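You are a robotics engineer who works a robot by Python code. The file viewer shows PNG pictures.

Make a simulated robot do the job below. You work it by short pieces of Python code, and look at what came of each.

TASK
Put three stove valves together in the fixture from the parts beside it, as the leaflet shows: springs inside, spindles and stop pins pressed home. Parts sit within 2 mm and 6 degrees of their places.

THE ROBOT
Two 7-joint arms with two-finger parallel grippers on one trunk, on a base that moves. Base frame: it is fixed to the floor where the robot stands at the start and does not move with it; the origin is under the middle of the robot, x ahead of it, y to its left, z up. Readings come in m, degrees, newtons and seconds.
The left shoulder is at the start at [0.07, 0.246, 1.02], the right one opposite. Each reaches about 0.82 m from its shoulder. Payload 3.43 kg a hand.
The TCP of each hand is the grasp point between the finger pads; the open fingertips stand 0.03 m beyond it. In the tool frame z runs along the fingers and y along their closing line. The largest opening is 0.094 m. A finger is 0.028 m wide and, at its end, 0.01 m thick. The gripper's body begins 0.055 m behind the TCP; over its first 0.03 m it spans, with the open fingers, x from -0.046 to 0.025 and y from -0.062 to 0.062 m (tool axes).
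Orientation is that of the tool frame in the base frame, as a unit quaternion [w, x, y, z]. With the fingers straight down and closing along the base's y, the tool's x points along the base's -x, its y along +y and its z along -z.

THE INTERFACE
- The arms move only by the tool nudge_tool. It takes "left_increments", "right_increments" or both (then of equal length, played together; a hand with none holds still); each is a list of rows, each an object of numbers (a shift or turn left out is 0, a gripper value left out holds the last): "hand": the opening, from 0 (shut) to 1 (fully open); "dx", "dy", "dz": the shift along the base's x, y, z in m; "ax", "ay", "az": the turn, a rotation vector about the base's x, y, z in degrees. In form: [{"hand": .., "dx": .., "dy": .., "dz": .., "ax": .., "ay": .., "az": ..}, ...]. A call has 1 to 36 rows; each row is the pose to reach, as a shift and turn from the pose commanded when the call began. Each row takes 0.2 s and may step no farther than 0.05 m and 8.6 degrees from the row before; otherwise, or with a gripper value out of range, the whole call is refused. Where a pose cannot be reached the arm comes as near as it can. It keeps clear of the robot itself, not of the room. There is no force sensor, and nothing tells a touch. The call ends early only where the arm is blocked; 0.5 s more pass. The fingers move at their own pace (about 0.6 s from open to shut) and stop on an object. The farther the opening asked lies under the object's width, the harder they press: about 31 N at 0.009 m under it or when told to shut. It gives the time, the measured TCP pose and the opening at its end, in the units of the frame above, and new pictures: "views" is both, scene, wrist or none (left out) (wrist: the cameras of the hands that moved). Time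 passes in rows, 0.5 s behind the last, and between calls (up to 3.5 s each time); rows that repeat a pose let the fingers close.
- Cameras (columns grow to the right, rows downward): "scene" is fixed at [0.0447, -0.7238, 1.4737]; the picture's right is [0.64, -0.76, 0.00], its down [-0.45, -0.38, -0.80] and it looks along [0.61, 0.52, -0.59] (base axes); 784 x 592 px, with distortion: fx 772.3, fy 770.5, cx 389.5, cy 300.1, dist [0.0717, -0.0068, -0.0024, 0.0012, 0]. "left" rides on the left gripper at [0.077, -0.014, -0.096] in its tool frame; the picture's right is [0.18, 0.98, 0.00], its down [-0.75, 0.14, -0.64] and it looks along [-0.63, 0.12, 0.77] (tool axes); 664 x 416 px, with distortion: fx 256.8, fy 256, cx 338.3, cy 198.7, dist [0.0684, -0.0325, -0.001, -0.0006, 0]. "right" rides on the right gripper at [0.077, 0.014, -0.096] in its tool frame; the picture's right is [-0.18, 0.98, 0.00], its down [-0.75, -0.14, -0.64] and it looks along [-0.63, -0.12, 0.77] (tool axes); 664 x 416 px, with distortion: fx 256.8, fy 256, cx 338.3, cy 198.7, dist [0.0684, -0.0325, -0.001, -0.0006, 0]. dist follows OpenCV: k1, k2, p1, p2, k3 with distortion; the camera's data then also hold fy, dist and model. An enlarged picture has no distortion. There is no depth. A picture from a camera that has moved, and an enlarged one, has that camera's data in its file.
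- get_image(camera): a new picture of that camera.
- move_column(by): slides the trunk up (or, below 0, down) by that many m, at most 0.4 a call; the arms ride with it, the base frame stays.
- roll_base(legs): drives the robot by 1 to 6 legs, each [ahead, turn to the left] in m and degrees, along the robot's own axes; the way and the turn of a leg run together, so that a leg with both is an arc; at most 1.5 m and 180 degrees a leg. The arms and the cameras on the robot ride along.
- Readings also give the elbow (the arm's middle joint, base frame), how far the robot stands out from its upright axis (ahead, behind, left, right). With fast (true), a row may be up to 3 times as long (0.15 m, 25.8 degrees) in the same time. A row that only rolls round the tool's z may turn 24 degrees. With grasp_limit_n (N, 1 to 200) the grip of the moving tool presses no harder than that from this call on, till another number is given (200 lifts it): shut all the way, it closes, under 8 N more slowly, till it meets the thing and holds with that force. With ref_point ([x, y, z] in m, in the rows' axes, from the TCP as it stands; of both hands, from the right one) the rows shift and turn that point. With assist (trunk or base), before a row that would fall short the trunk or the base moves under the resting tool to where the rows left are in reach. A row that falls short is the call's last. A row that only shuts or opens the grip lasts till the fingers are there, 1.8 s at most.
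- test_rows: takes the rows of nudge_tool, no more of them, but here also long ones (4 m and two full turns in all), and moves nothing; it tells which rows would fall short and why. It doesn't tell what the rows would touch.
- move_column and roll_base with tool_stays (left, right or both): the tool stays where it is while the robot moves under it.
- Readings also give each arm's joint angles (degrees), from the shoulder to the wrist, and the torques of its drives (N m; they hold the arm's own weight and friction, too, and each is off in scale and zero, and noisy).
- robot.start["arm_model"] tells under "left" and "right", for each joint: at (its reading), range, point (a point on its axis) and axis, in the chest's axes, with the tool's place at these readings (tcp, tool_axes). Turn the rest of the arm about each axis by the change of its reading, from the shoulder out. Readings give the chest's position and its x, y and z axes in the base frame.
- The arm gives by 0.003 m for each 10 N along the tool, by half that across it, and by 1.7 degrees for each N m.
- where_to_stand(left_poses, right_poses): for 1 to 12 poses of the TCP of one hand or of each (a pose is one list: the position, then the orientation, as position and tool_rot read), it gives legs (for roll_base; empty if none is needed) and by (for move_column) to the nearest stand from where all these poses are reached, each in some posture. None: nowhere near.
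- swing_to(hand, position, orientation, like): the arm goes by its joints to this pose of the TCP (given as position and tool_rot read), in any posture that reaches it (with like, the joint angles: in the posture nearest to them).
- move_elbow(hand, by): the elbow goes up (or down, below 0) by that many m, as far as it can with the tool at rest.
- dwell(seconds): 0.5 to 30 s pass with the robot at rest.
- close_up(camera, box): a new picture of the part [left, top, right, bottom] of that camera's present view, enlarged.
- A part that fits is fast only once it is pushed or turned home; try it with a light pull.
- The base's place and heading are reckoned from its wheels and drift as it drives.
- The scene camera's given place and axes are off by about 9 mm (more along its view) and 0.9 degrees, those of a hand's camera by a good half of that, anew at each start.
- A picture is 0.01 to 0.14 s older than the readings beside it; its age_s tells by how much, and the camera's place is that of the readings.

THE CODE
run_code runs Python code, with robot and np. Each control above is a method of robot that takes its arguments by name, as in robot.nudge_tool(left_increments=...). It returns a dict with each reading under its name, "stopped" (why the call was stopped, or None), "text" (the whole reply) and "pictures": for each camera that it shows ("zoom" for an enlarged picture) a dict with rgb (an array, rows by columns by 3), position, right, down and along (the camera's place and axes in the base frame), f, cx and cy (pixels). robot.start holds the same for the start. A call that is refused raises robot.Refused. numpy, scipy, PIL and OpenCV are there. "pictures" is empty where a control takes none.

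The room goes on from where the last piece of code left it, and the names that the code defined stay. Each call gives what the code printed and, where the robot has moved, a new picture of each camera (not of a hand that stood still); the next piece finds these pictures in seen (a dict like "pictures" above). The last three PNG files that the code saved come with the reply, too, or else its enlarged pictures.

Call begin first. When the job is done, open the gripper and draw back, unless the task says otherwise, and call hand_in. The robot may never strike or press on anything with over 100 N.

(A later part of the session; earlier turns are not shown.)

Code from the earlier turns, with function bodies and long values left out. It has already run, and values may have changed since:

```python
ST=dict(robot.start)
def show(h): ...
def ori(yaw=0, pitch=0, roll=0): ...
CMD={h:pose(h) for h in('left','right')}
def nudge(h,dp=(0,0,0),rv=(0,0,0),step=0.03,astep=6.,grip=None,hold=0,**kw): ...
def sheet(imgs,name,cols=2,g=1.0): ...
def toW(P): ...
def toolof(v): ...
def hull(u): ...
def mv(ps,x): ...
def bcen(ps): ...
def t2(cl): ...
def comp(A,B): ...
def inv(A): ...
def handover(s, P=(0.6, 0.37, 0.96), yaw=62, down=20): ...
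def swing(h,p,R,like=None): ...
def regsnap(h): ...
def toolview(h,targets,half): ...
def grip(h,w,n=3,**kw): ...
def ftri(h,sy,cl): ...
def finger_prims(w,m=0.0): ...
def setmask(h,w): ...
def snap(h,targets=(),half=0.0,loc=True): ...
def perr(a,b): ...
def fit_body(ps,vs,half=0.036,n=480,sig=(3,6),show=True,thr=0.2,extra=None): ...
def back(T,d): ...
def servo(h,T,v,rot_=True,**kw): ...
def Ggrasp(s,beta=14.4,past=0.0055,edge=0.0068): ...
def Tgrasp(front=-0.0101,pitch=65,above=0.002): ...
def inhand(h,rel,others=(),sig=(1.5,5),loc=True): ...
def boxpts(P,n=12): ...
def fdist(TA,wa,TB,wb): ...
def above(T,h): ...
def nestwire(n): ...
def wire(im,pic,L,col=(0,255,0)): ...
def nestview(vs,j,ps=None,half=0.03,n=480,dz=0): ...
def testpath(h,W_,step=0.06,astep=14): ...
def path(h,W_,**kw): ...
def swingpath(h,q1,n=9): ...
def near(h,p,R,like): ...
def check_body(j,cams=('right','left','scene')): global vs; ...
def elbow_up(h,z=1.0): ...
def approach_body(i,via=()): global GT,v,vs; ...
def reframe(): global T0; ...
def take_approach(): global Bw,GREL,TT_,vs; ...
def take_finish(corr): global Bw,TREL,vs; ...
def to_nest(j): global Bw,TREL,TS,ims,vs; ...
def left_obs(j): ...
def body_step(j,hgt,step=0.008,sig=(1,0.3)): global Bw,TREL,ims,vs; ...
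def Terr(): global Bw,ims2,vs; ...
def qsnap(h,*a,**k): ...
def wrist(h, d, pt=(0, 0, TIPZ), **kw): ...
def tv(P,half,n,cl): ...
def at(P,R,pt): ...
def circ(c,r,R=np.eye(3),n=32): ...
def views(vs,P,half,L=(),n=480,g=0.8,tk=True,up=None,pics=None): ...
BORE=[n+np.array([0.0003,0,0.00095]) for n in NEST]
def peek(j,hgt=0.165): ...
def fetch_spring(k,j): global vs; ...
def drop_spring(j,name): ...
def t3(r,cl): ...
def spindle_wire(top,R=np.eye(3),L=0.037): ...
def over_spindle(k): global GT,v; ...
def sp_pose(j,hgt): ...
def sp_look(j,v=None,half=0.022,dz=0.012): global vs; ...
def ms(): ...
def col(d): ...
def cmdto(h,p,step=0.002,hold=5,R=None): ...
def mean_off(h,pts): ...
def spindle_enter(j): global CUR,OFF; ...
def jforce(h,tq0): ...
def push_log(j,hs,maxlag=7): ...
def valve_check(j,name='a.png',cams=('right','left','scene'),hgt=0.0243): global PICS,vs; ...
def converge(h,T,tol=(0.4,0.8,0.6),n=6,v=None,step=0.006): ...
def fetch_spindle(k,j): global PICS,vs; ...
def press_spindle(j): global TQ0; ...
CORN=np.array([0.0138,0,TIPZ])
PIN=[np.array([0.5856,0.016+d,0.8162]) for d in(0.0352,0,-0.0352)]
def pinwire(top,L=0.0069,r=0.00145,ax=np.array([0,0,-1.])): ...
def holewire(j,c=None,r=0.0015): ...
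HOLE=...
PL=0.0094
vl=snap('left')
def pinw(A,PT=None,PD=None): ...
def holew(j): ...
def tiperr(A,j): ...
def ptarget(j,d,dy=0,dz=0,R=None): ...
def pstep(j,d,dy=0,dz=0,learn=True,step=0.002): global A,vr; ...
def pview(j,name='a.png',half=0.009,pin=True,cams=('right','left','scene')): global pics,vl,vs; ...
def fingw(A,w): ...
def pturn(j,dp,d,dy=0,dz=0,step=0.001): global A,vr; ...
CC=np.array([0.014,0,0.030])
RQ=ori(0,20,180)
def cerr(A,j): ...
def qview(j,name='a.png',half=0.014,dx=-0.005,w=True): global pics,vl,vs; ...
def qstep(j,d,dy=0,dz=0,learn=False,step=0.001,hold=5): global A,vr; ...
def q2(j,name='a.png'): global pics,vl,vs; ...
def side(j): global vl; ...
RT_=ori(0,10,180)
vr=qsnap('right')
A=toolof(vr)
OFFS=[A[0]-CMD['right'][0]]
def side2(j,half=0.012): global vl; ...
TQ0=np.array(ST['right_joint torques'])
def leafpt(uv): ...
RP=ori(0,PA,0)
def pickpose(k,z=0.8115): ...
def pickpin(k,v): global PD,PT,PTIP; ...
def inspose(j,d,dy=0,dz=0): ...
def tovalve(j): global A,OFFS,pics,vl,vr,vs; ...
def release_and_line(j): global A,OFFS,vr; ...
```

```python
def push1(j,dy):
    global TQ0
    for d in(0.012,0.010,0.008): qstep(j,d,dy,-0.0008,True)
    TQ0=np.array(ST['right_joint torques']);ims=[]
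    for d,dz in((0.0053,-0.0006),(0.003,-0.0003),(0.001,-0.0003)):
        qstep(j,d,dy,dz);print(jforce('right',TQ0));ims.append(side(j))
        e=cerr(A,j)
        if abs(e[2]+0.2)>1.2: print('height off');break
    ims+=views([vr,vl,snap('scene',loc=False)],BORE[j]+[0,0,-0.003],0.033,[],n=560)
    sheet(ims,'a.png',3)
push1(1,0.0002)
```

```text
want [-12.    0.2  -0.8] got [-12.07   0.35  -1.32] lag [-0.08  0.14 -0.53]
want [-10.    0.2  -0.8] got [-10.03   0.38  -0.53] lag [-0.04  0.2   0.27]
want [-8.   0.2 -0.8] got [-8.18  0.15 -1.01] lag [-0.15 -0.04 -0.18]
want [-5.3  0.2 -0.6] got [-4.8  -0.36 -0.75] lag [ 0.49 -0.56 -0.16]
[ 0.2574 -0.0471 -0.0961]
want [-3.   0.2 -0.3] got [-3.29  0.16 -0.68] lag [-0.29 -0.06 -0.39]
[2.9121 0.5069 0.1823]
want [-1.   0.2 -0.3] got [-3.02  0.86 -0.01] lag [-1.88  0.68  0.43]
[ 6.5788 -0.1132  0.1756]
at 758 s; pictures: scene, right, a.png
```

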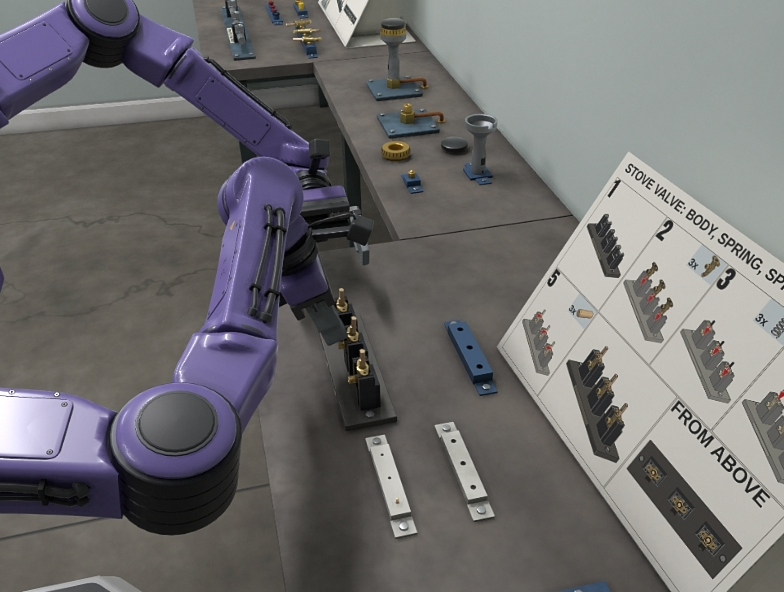

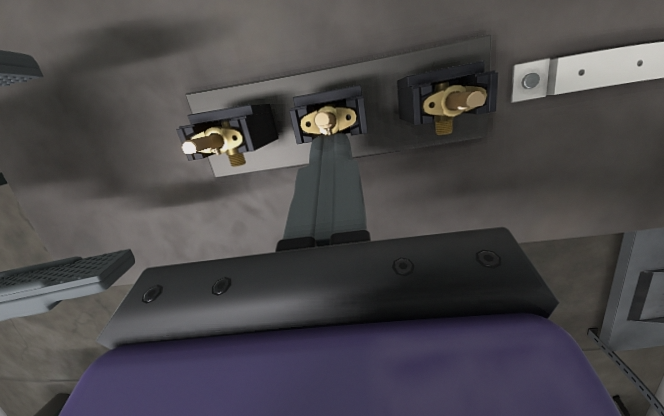

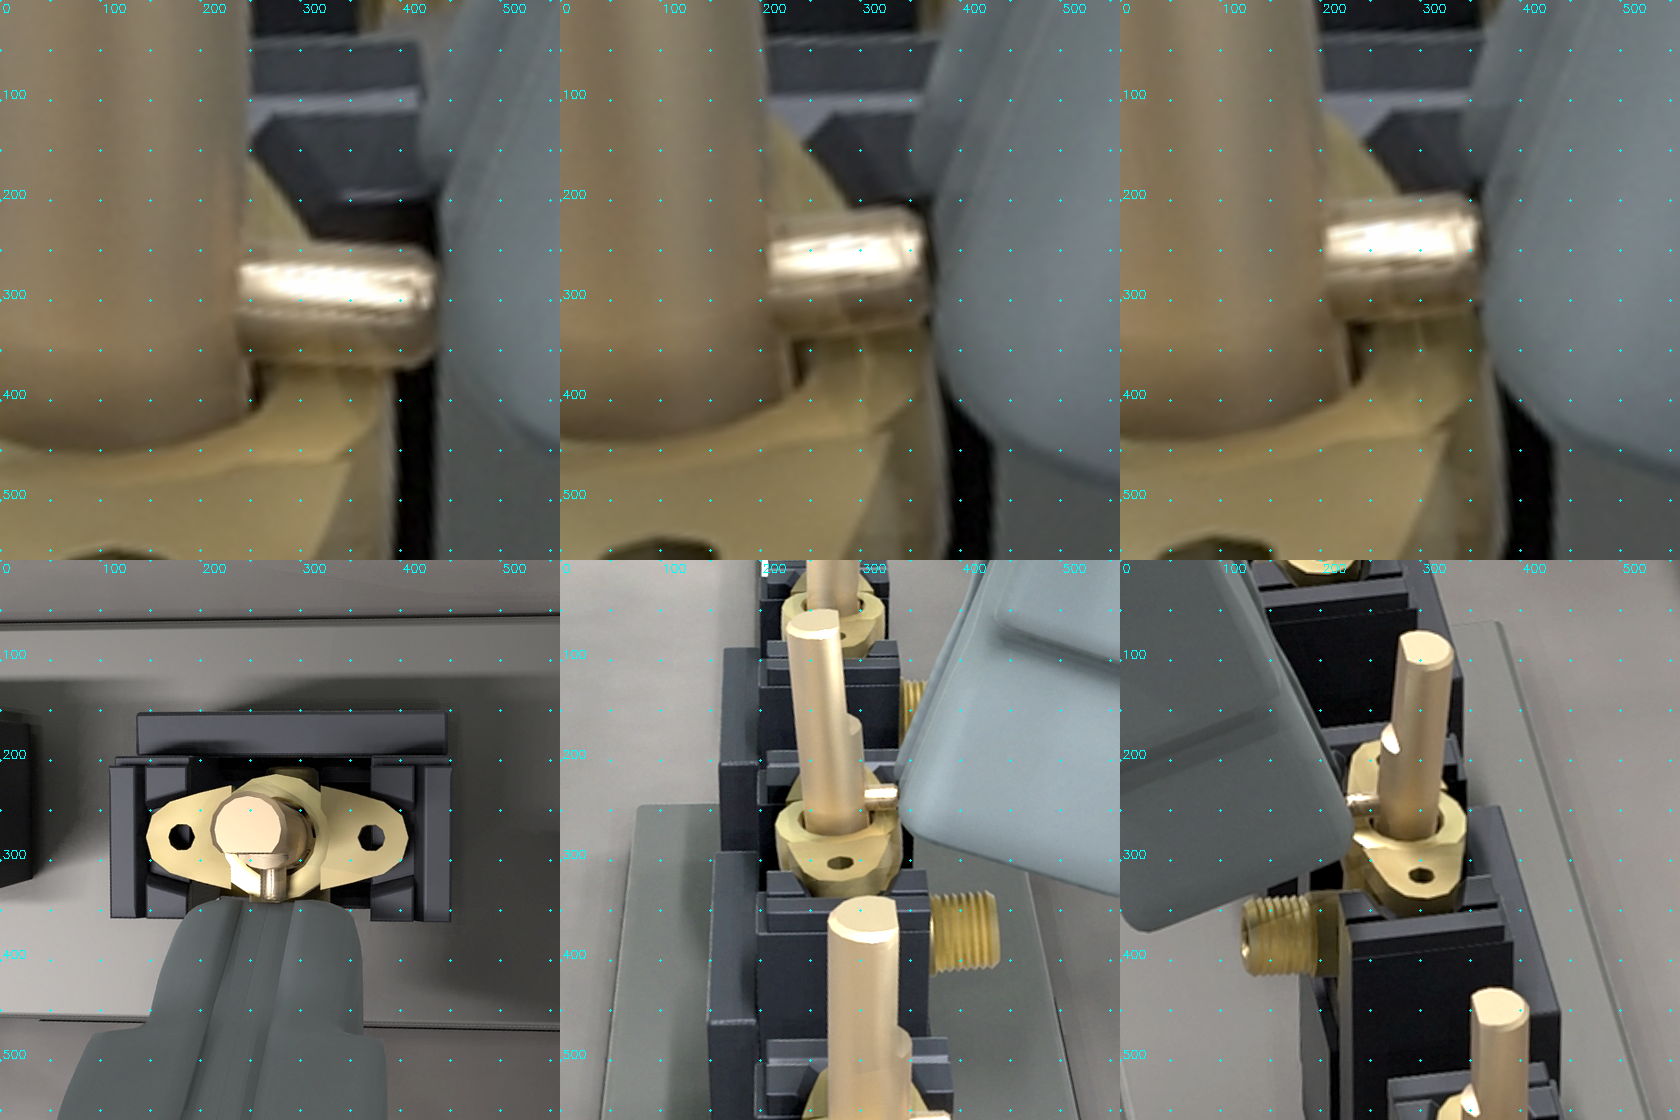

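```python
def push2(j,dy):
    ims=[]
    for d,dz in((-0.002,-0.0009),(-0.005,-0.0016),(-0.008,-0.0022)):
        qstep(j,d,dy-0.0003,dz);F=jforce('right',TQ0);print(F);ims.append(side(j))
        e=cerr(A,j)
        if e[0]>-1.3 or abs(e[2]-0.2)>1.3 or F[0]>22: print('stop early');break
    qstep(j,0.002,dy,-0.0004,step=0.002);qstep(j,0.010,dy,0.0,step=0.002)
    ims.append(side(j))
    ims+=views([vr,snap('scene',loc=False)],HOLE[j]+[0.002,0,0],0.017,[],n=560)
    sheet(ims,'a.png',3)
push2(1,0.0002)
```

```text
want [ 2.  -0.1 -0.9] got [-2.7   1.05 -0.1 ] lag [-4.61  1.11  0.88]
[ 9.7767 -0.9627  0.0844]
   right off command by [-5.5392  1.0783  1.1835] [0.0857 1.1053 0.386 ]
want [ 5.  -0.1 -1.6] got [-2.46  1.66 -0.29] lag [-7.31  1.73  1.45]
[16.4977 -0.0417  0.2539]
   right off command by [-8.4856  1.0093  1.6419] [0.1038 1.4689 0.279 ]
want [ 8.  -0.1 -2.2] got [-2.28  1.86 -0.32] lag [-10.16   1.98   1.99]
[22.2885 -0.2238 -0.0722]
stop early
want [-2.   0.2 -0.4] got [-3.01  0.14  0.54] lag [-1.42 -0.01  0.54]
want [-10.    0.2   0. ] got [-9.   -0.21 -0.57] lag [ 0.89 -0.41 -0.68]
at 768 s; pictures: scene, right, a.png
```

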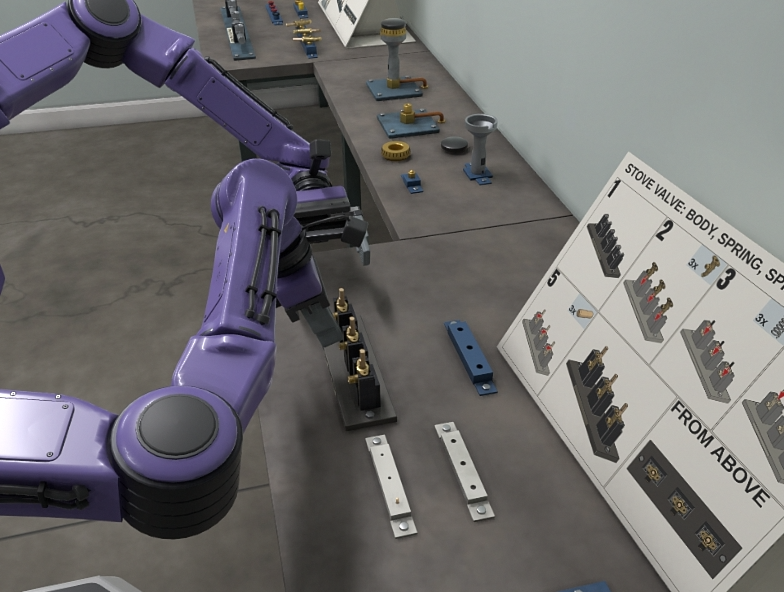

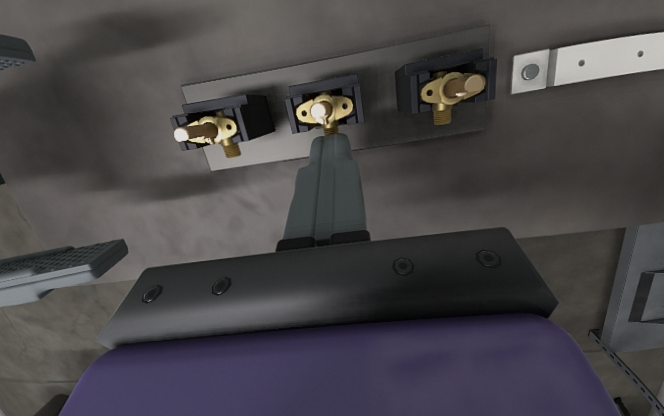

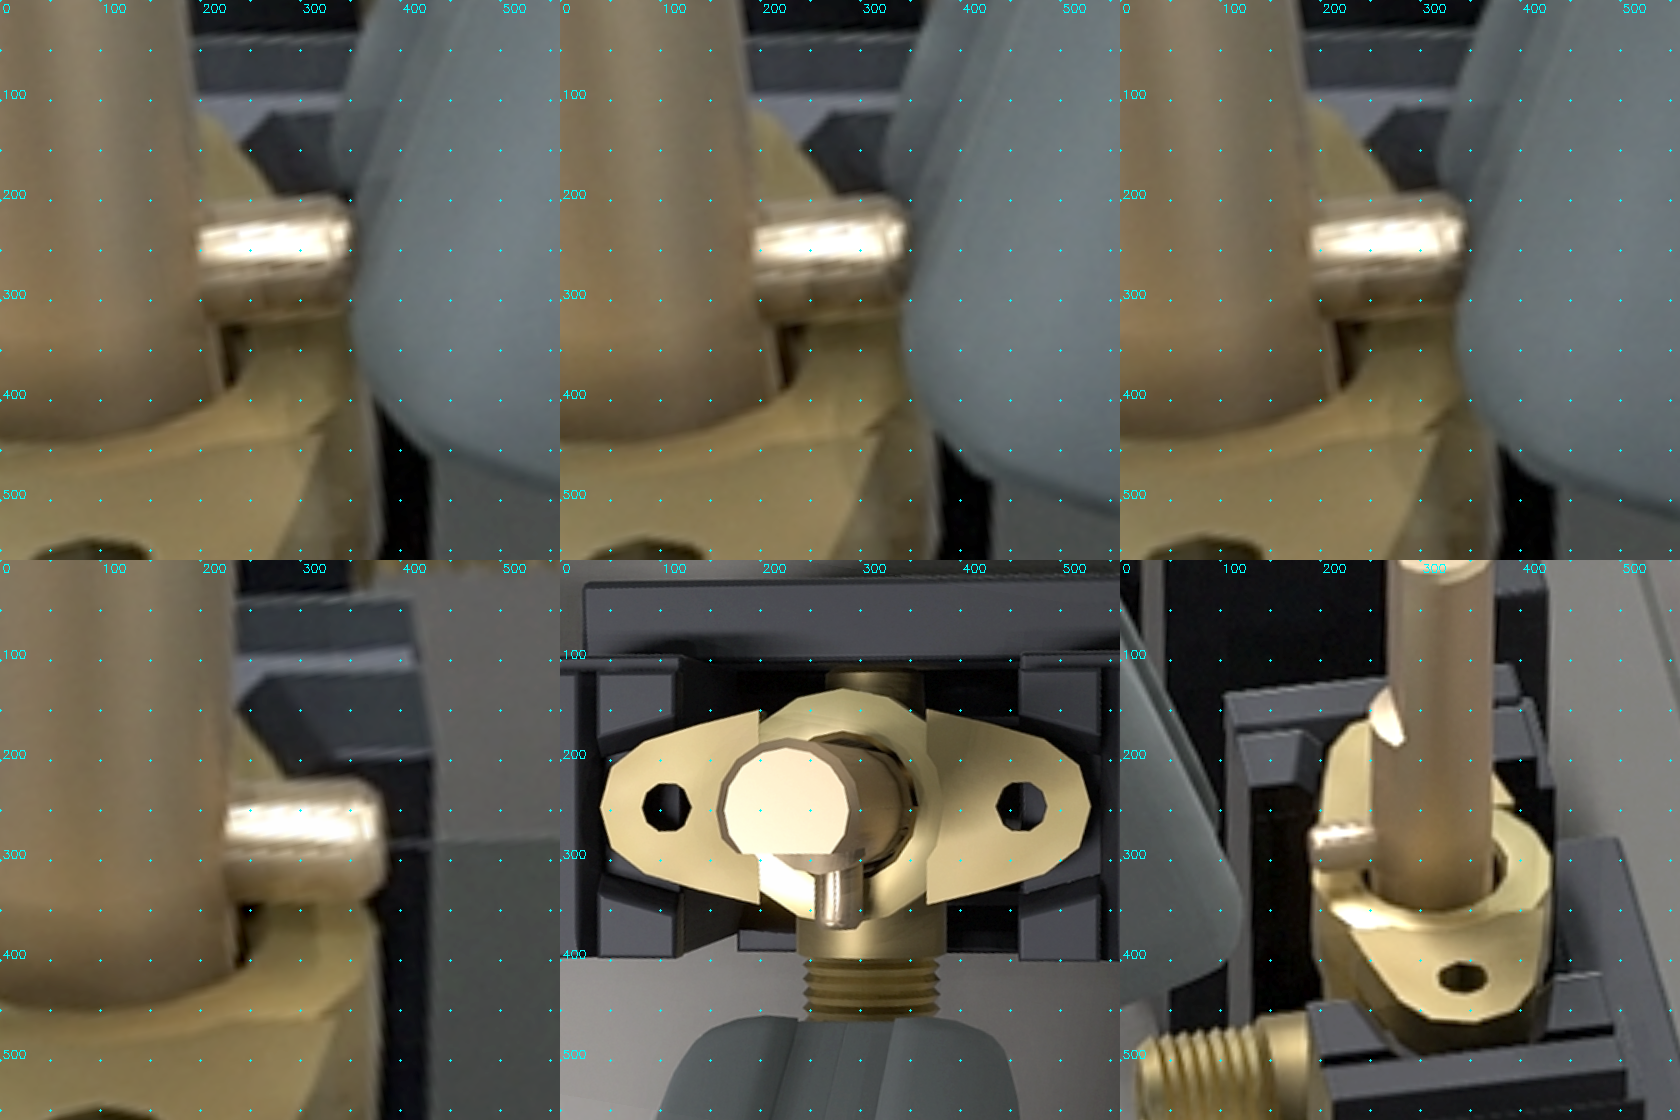

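```python
def pulltest(j):
    global vr,A,OFFS,TQ0
    T=at(HOLE[j]+[-0.009,0,0.0005],RT_,CC)
    assert path('right',[T],grip=0.009/0.094,step=0.003,astep=3,hold=5)
    vr=qsnap('right');A=toolof(vr);OFFS=[A[0]-CMD['right'][0]]
    for d in(0.007,0.005,0.003): qstep(j,d,0,-0.0004,True)
    qstep(j,0.0012,0,-0.0006)
    e=cerr(A,j);assert -2.0<e[0]<-0.3 and -1.5<e[2]<0.2 and abs(e[1])<1.0,e
    print(grip('right',0.0,n=6,grasp_limit_n=8))
    ims=[side2(j)];TQ0=np.array(ST['right_joint torques'])
    for d in(0.0028,0.0042):
        qstep(j,d,0,-0.0007);print(jforce('right',TQ0),ST['right_width']);ims.append(side2(j))
    grip('right',0.010,n=4,grasp_limit_n=200)
    qstep(j,0.011,0,0.0005,step=0.002)
    ims.append(side2(j));ims.append(side(j));ims+=views([snap('scene',loc=False)],HOLE[j]+[0.002,0,0],0.017,[],n=560)
    sheet(ims,'a.png',3)
HOLE[1]=HOLE[1]+np.array([0.0002,0.00015,0])
pulltest(1)
```

```text
want [-7.   0.  -0.4] got [-7.97  0.39 -0.69] lag [-0.88  0.63 -0.23]
want [-5.   0.  -0.4] got [-4.38  0.38 -0.53] lag [ 0.59  0.38 -0.16]
want [-3.   0.  -0.4] got [-3.4   0.37 -0.8 ] lag [-0.39  0.37 -0.39]
want [-1.2  0.  -0.6] got [-0.78  1.08 -0.91] lag [ 0.42  1.1  -0.31]
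Traceback (most recent call last):
  File "code136", line 18, in <module>
    pulltest(1)
    ~~~~~~~~^^^
  File "code136", line 8, in pulltest
    e=cerr(A,j);assert -2.0<e[0]<-0.3 and -1.5<e[2]<0.2 and abs(e[1])<1.0,e
                       ^^^^^^^^^^^^^^^^^^^^^^^^^^^^^^^^^^^^^^^^^^^^^^^^^^
AssertionError: [-0.7839  1.0834 -0.915 ]
at 776 s; pictures: scene, right, 5039_zoom.png, 5040_zoom.png, 5041_zoom.png
```

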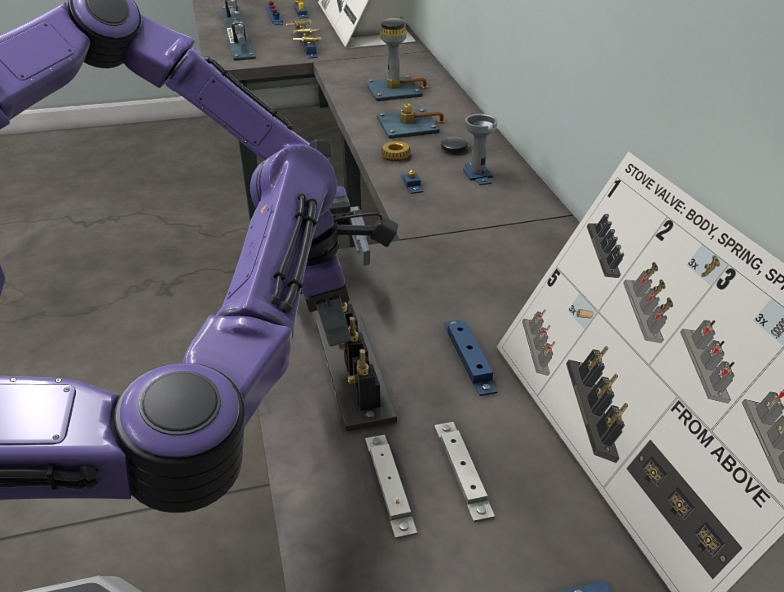

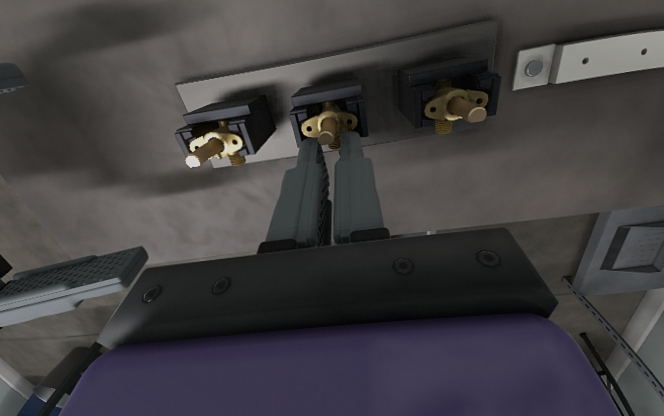

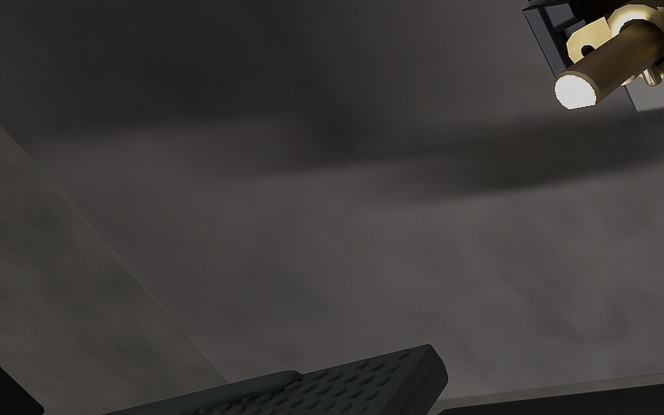

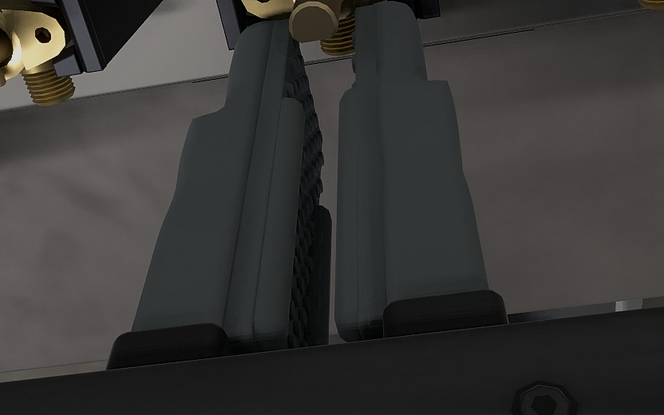

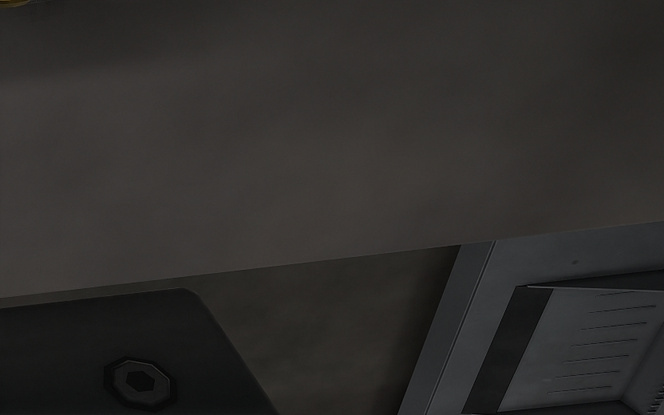

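```python
def pull2(j):
    global TQ0
    dy=0
    for it in range(6):
        e=cerr(A,j)
        if -1.8<e[0]<-0.4 and -1.5<e[2]<0.0 and abs(e[1])<0.6: break
        dy-=0.7*e[1]/1000;qstep(j,0.0012,dy,-0.0006)
    else: raise RuntimeError('not lined up')
    print(grip('right',0.0,n=6,grasp_limit_n=8))
    ims=[side2(j)];TQ0=np.array(ST['right_joint torques'])
    for d in(0.0028,0.0042):
        qstep(j,d,dy*0.7,-0.0007);print(jforce('right',TQ0),ST['right_width']);ims.append(side2(j))
    grip('right',0.010,n=4,grasp_limit_n=200)
    qstep(j,0.011,dy*0.7,0.0005,step=0.002)
    ims.append(side2(j));ims.append(side(j));ims+=views([snap('scene',loc=False)],HOLE[j]+[0.002,0,0],0.017,[],n=560)
    sheet(ims,'a.png',3)
pull2(1)
```

```text
want [-1.2    -0.7584 -0.6   ] got [-0.92 -0.09 -1.09] lag [ 0.27  0.65 -0.51]
0.0022
want [-2.8    -0.5309 -0.7   ] got [-2.61 -0.45 -1.34] lag [ 0.22  0.07 -0.61]
[ 0.3087 -0.7264 -0.2256] 0.0022
want [-4.2    -0.5309 -0.7   ] got [-4.16 -0.48 -0.87] lag [ 0.04  0.05 -0.17]
[ 2.807   2.0429 -1.6291] 0.0022
want [-11.      -0.5309   0.5   ] got [-11.42  -0.4   -0.58] lag [-0.44  0.14 -1.1 ]
at 786 s; pictures: scene, right, a.png
```

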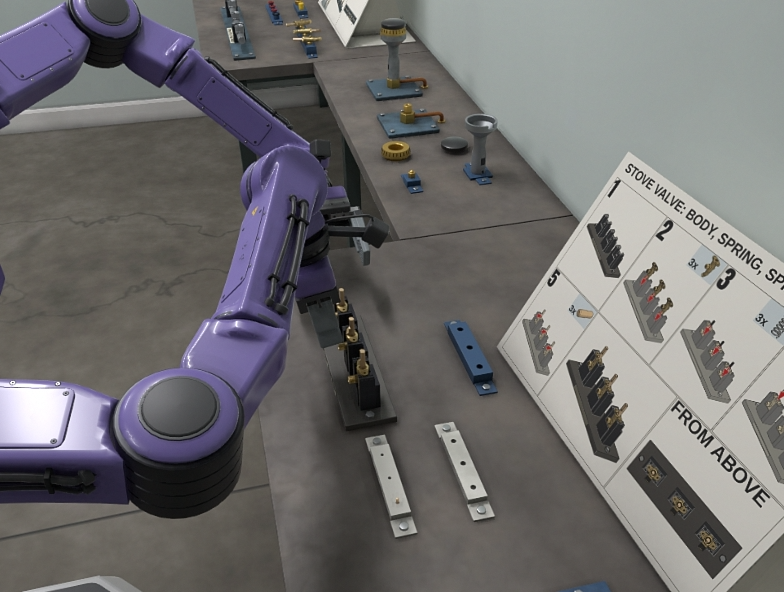

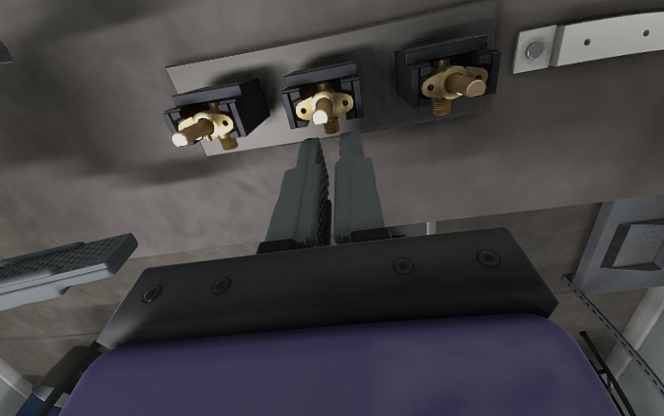

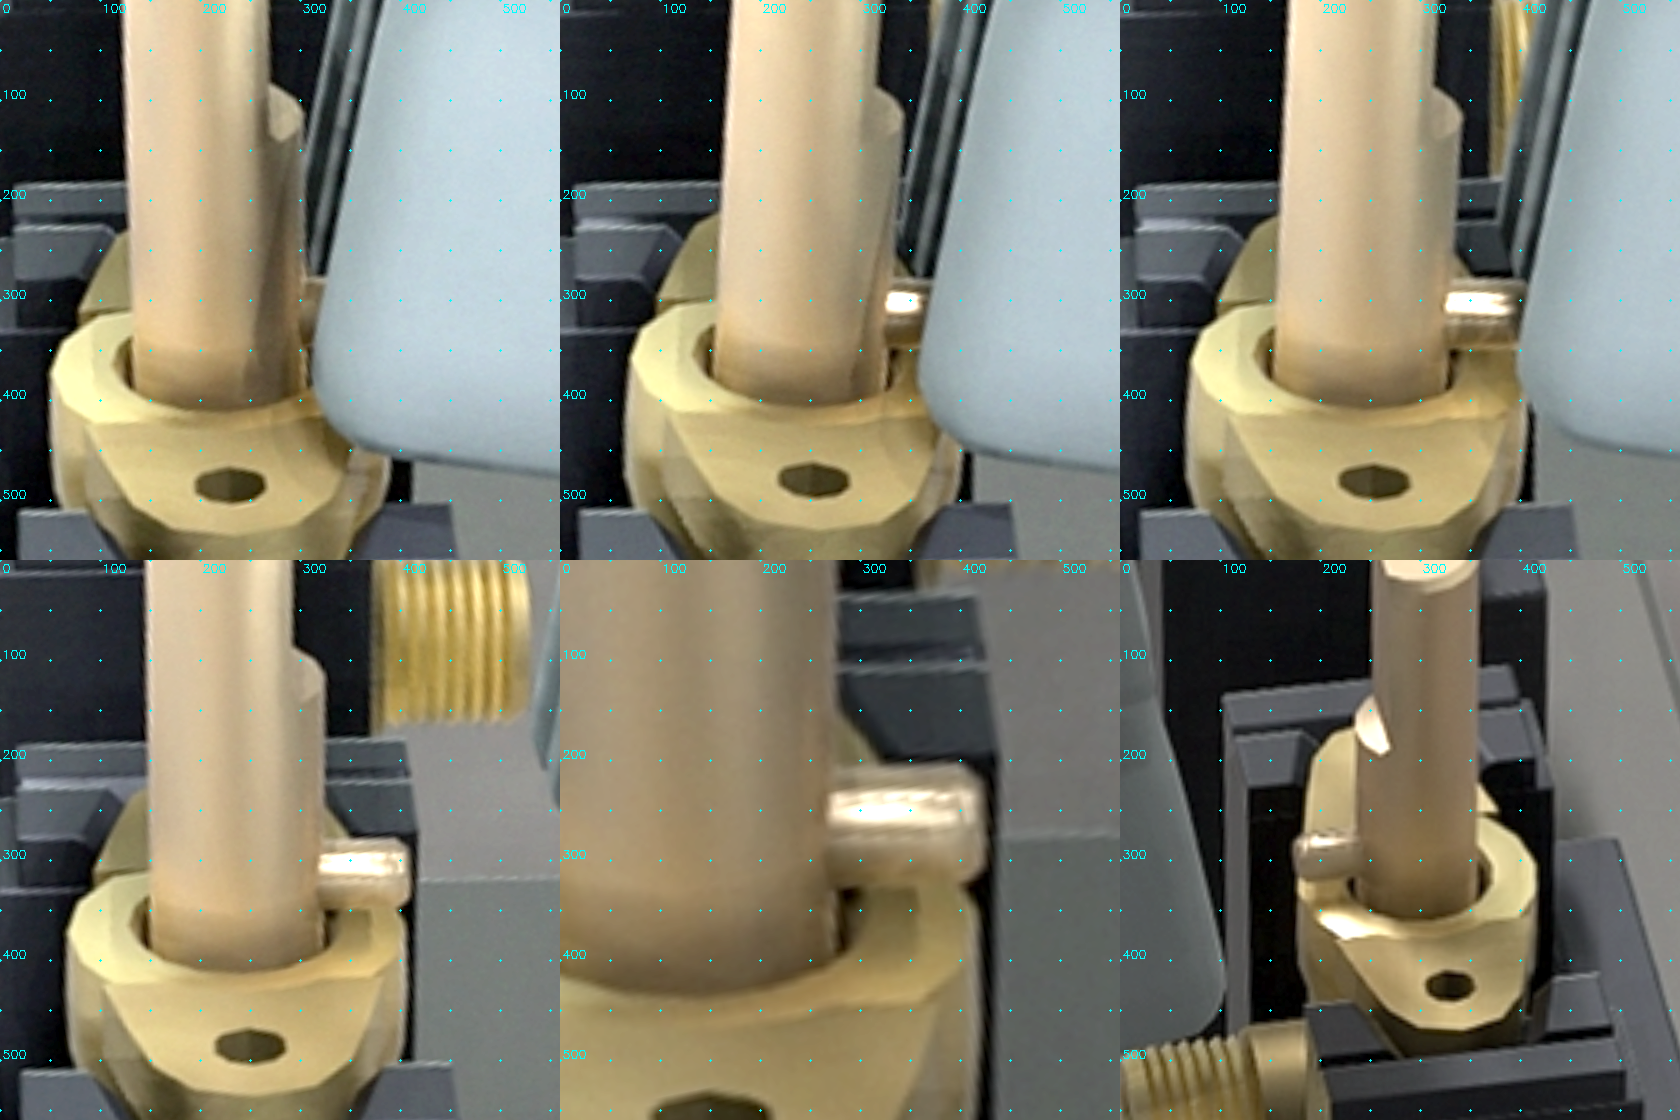

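```python
p0=np.array([0.53,0.06,0.93])
nudge('right',(-0.02,0,0.03),grip=0.012/0.094)
k=2;T=pickpose(k)
assert path('right',[(p0,ori(0,30,180)),(p0,ori(0,40,90)),(p0,RP),(T[0]+[0,0,0.06],RP)],hold=2)
print(toW(ST['right_elbow']))
assert path('right',[above(T,0.03),above(T,0.012)],hold=4);show('right')
v=converge('right',above(T,0.012),tol=(1.0,1.0,1.2))
ims=views([v],PIN[k]+[0,0,0.002],0.012,pinwire(PIN[k]),n=600)
sheet(ims,'a.png',1)
```

```text
[ 0.2657 -0.2933  1.1277]
right p [ 0.5725 -0.0202  0.8523] x [-0.672 -0.002 -0.741] y [-0.002  1.    -0.001] z [ 0.741  0.001 -0.672] w 0.0122 q [104.2, 59.0, 55.8, 126.3, 11.0, 67.5, -107.2]
  err [ 0.2  -1.25 -0.68] [-0.02  0.08  0.11]
  err [ 0.63 -0.28 -0.68] [-0.01  0.09  0.12]
at 802 s; pictures: scene, right, a.png
```

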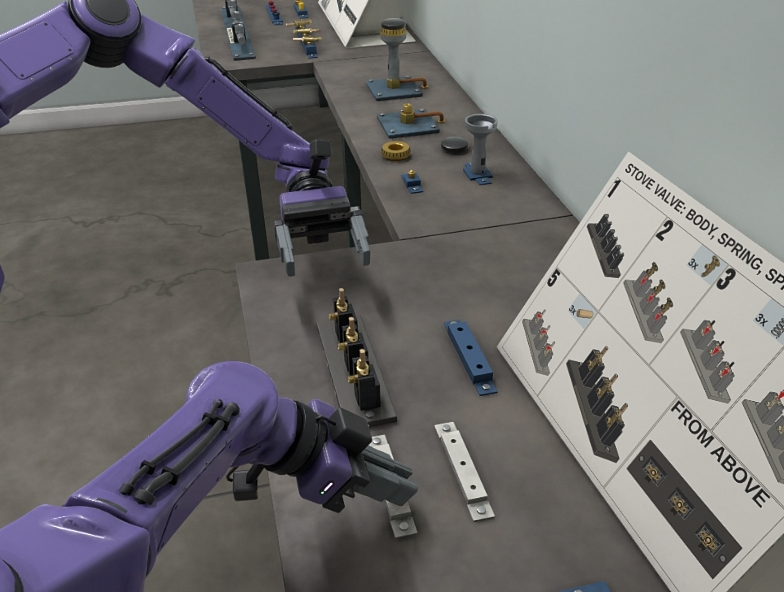

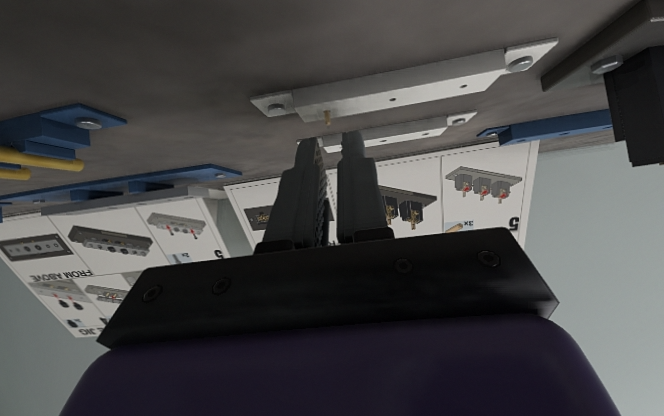

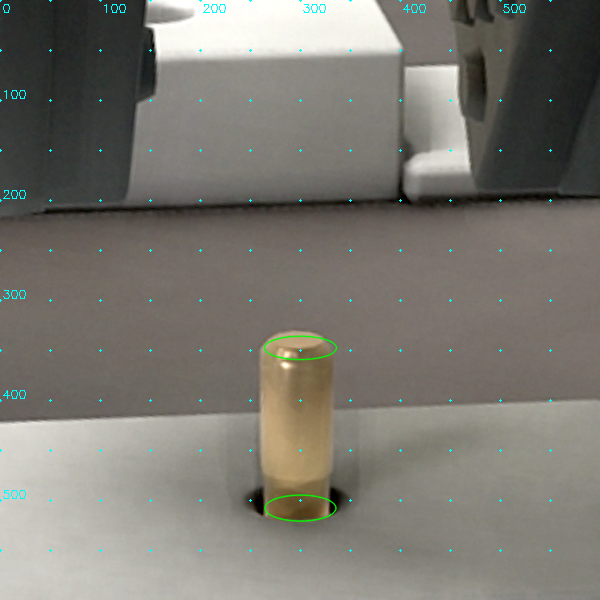

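```python
pickpin(2,v)
```

```text
err [0.26 1.21 2.73] [-0.01  0.04  0.08]
  err [0.08 0.33 0.67] [-0.02  0.05  0.08]
  err [ 0.24 -0.26 -0.41] [-0.02  0.07  0.08]
  err [ 0.4  -0.11 -0.49] [-0.02  0.09  0.08]
  err [-0.34  0.22 -0.95] [-0.01  0.07  0.09]
  err [-0.15  0.15 -1.1 ] [-0.01  0.04  0.09]
  err [-0.27 -0.71 -0.44] [-0.01  0.06  0.09]
  err [-0.04 -0.59 -0.27] [-0.02  0.06  0.08]
  err [ 0.34 -0.18  0.61] [-0.02  0.08  0.07]
Traceback (most recent call last):
  File "code139", line 1, in <module>
    pickpin(2,v)
    ~~~~~~~^^^^^
  File "code128", line 5, in pickpin
    v=converge('right',T,tol=(0.5,0.55,0.4),n=8)
  File "code85", line 8, in converge
    if it==n: raise RuntimeError('not converged')
              ^^^^^^^^^^^^^^^^^^^^^^^^^^^^^^^^^^^
RuntimeError: not converged
at 818 s; pictures: scene, right, 5222_zoom.png, 5223_zoom.png, 5224_zoom.png
```

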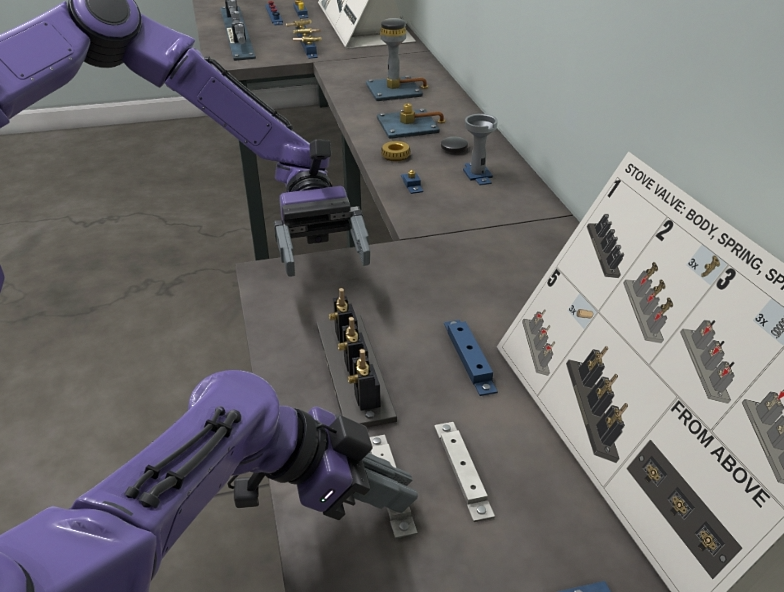

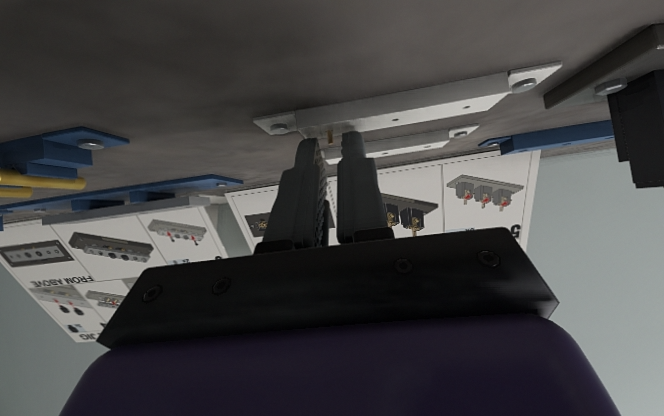

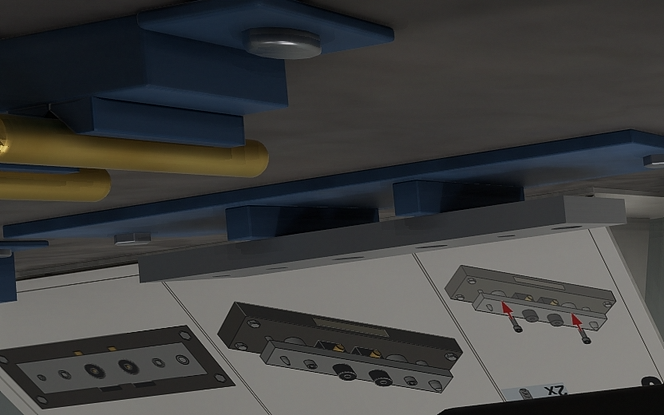

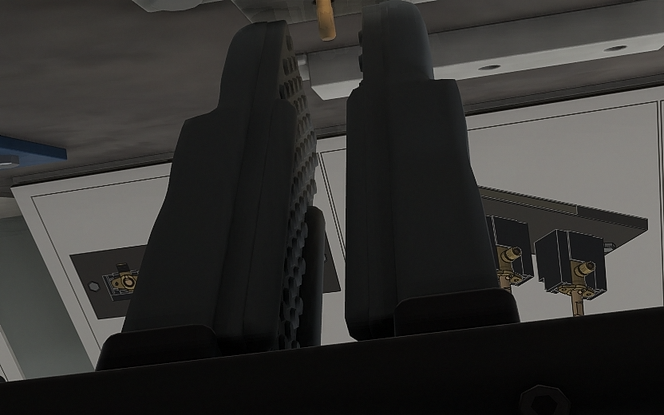

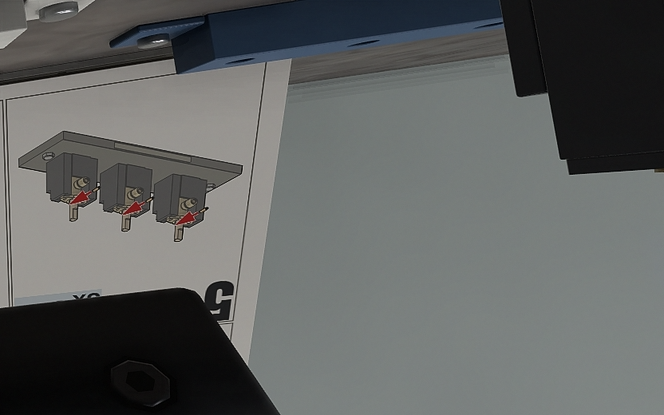

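```python
k=2
v=qsnap('right');A0=toolof(v);print('corner',A0[0]+A0[1]@CORN)
ims=views([v],PIN[k]+[0,0,-0.002],0.012,pinwire(PIN[k]),n=600)
assert (A0[0]+A0[1]@CORN)[2]<0.8124
print(grip('right',0.0,n=5,grasp_limit_n=200))
v1=qsnap('right');A1=toolof(v1);print(perr(A1,A0))
ims+=views([v1],PIN[k]+[0,0,-0.002],0.012,pinwire(PIN[k]),n=600)
nudge('right',(0,0,0.012),step=0.002,hold=3);show('right')
v2=qsnap('right');A2=toolof(v2)
PT=A1[1].T@(PIN[k]+[0.0003,0,0.00025]-A1[0]);PT[1]=0.0003;PD=A1[1].T@np.array([0,0,-1.]);PTIP=PT+PD*PL;print(PT,PD)
top=A2[0]+A2[1]@PT
ims+=views([v2],top+[0,0,-0.006],0.012,pinwire(top,PL),n=600)
sheet(ims,'a.png',3)
```

```text
corner [ 0.5857 -0.0195  0.812 ]
0.0016
(array([ 0.05,  0.09, -0.03]), array([-0.01,  0.03, -0.01]))
right p [ 0.5727 -0.0199  0.8532] x [-0.672 -0.002 -0.741] y [-0.002  1.    -0.001] z [ 0.741  0.001 -0.672] w 0.0016 q [105.1, 59.0, 55.8, 126.6, 12.0, 67.8, -107.7]
[0.0104 0.0003 0.0265] [0.742  0.0005 0.6704]
at 821 s; pictures: scene, right, a.png
```

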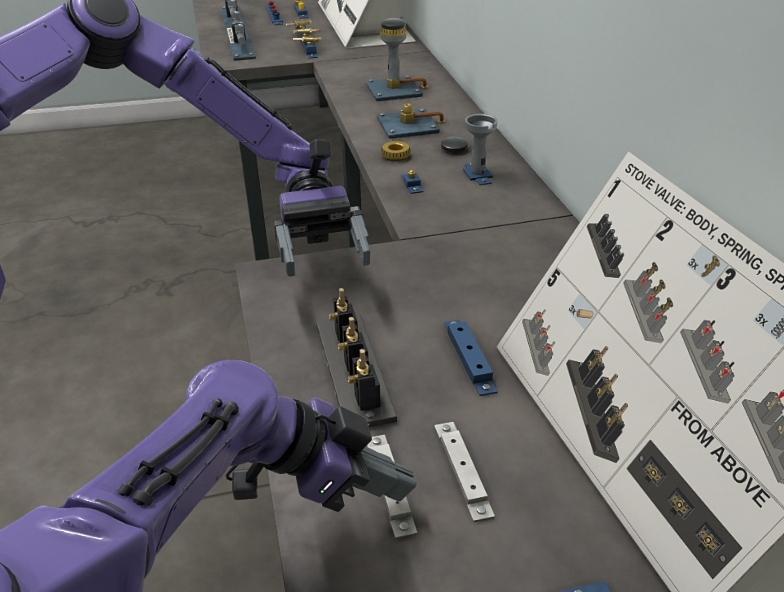

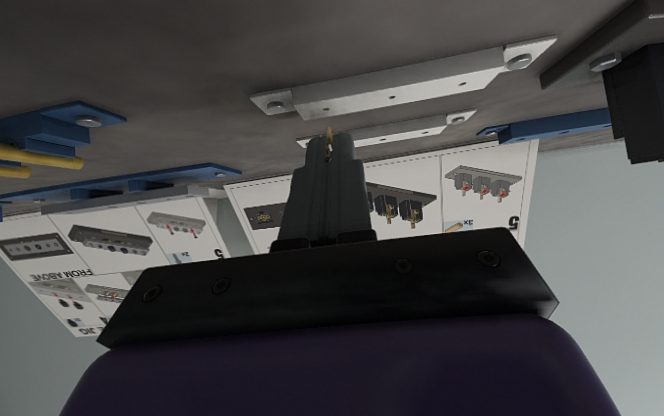

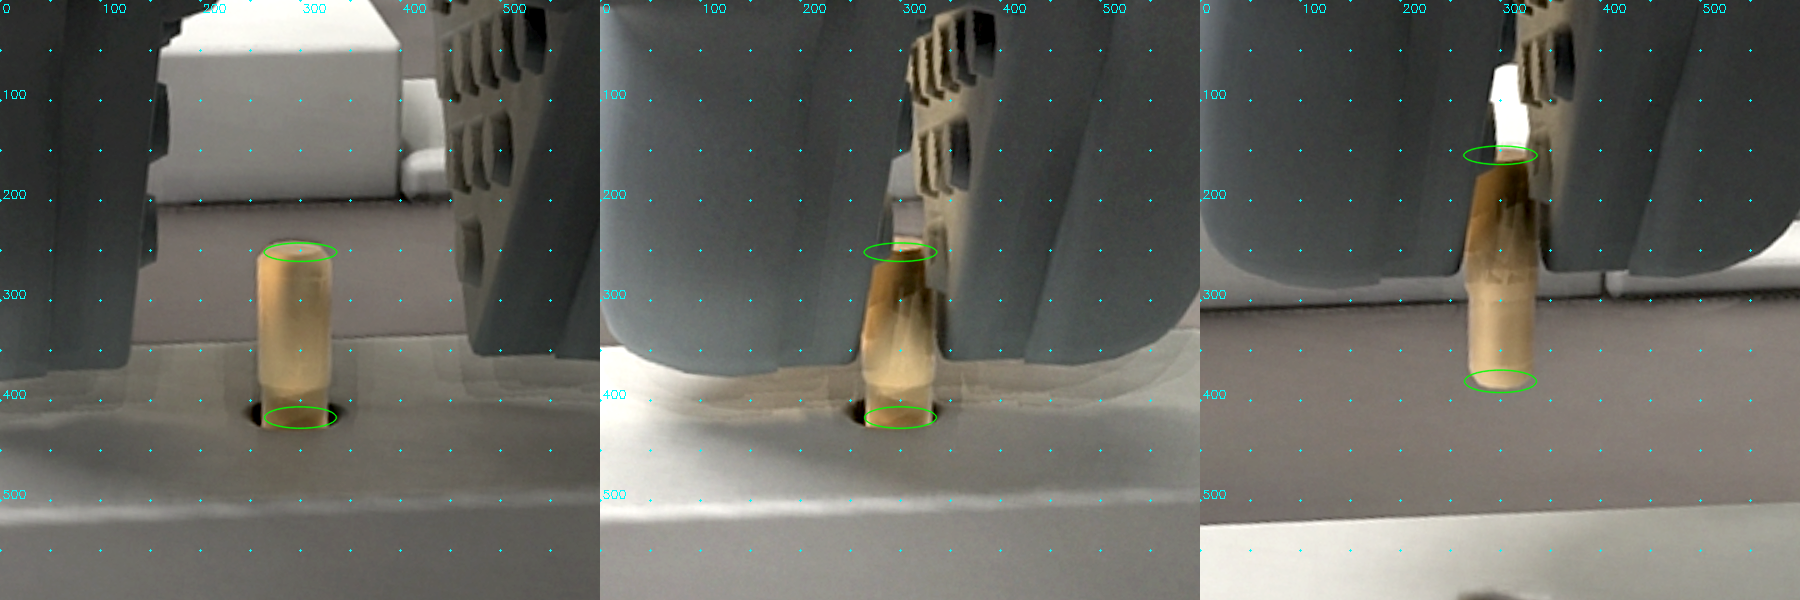

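```python
RI=ori(0,37,180)
tovalve(2)
```

```text
right off command by [ 2.7519 -0.8785 -3.0845] [-0.1378  0.0839  0.3287]
right p [0.5404 0.1457 0.877 ] x [0.799 0.006 0.601] y [ 0.006 -1.     0.002] z [ 0.601  0.002 -0.8  ] w 0.0016 q [73.3, 32.0, 97.0, 118.5, 4.4, 109.9, 46.4]
[ 0.3606 -0.1852  1.008 ]
left p [0.5808 0.3021 0.9128] x [ 0.001 -0.209  0.978] y [-1.    -0.001  0.001] z [ 0.001 -0.978 -0.209] w 0.0943 q [113.8, 41.8, 34.4, 91.5, 50.9, -64.9, 70.1]
  pnp right shift [-1.62  0.39  0.77] [0.09 0.01 0.02] [(74, 0.339)]
  pnp left shift [-0.48  0.25  0.48] [ 0.04  0.02 -0.11] [(35, 0.023), (205, 0.32)]
tip-hole [-9.3922 -0.2162 -1.6753] dir [ 0.996   0.0048 -0.0888]
at 836 s; pictures: scene, right, left, a.png
```

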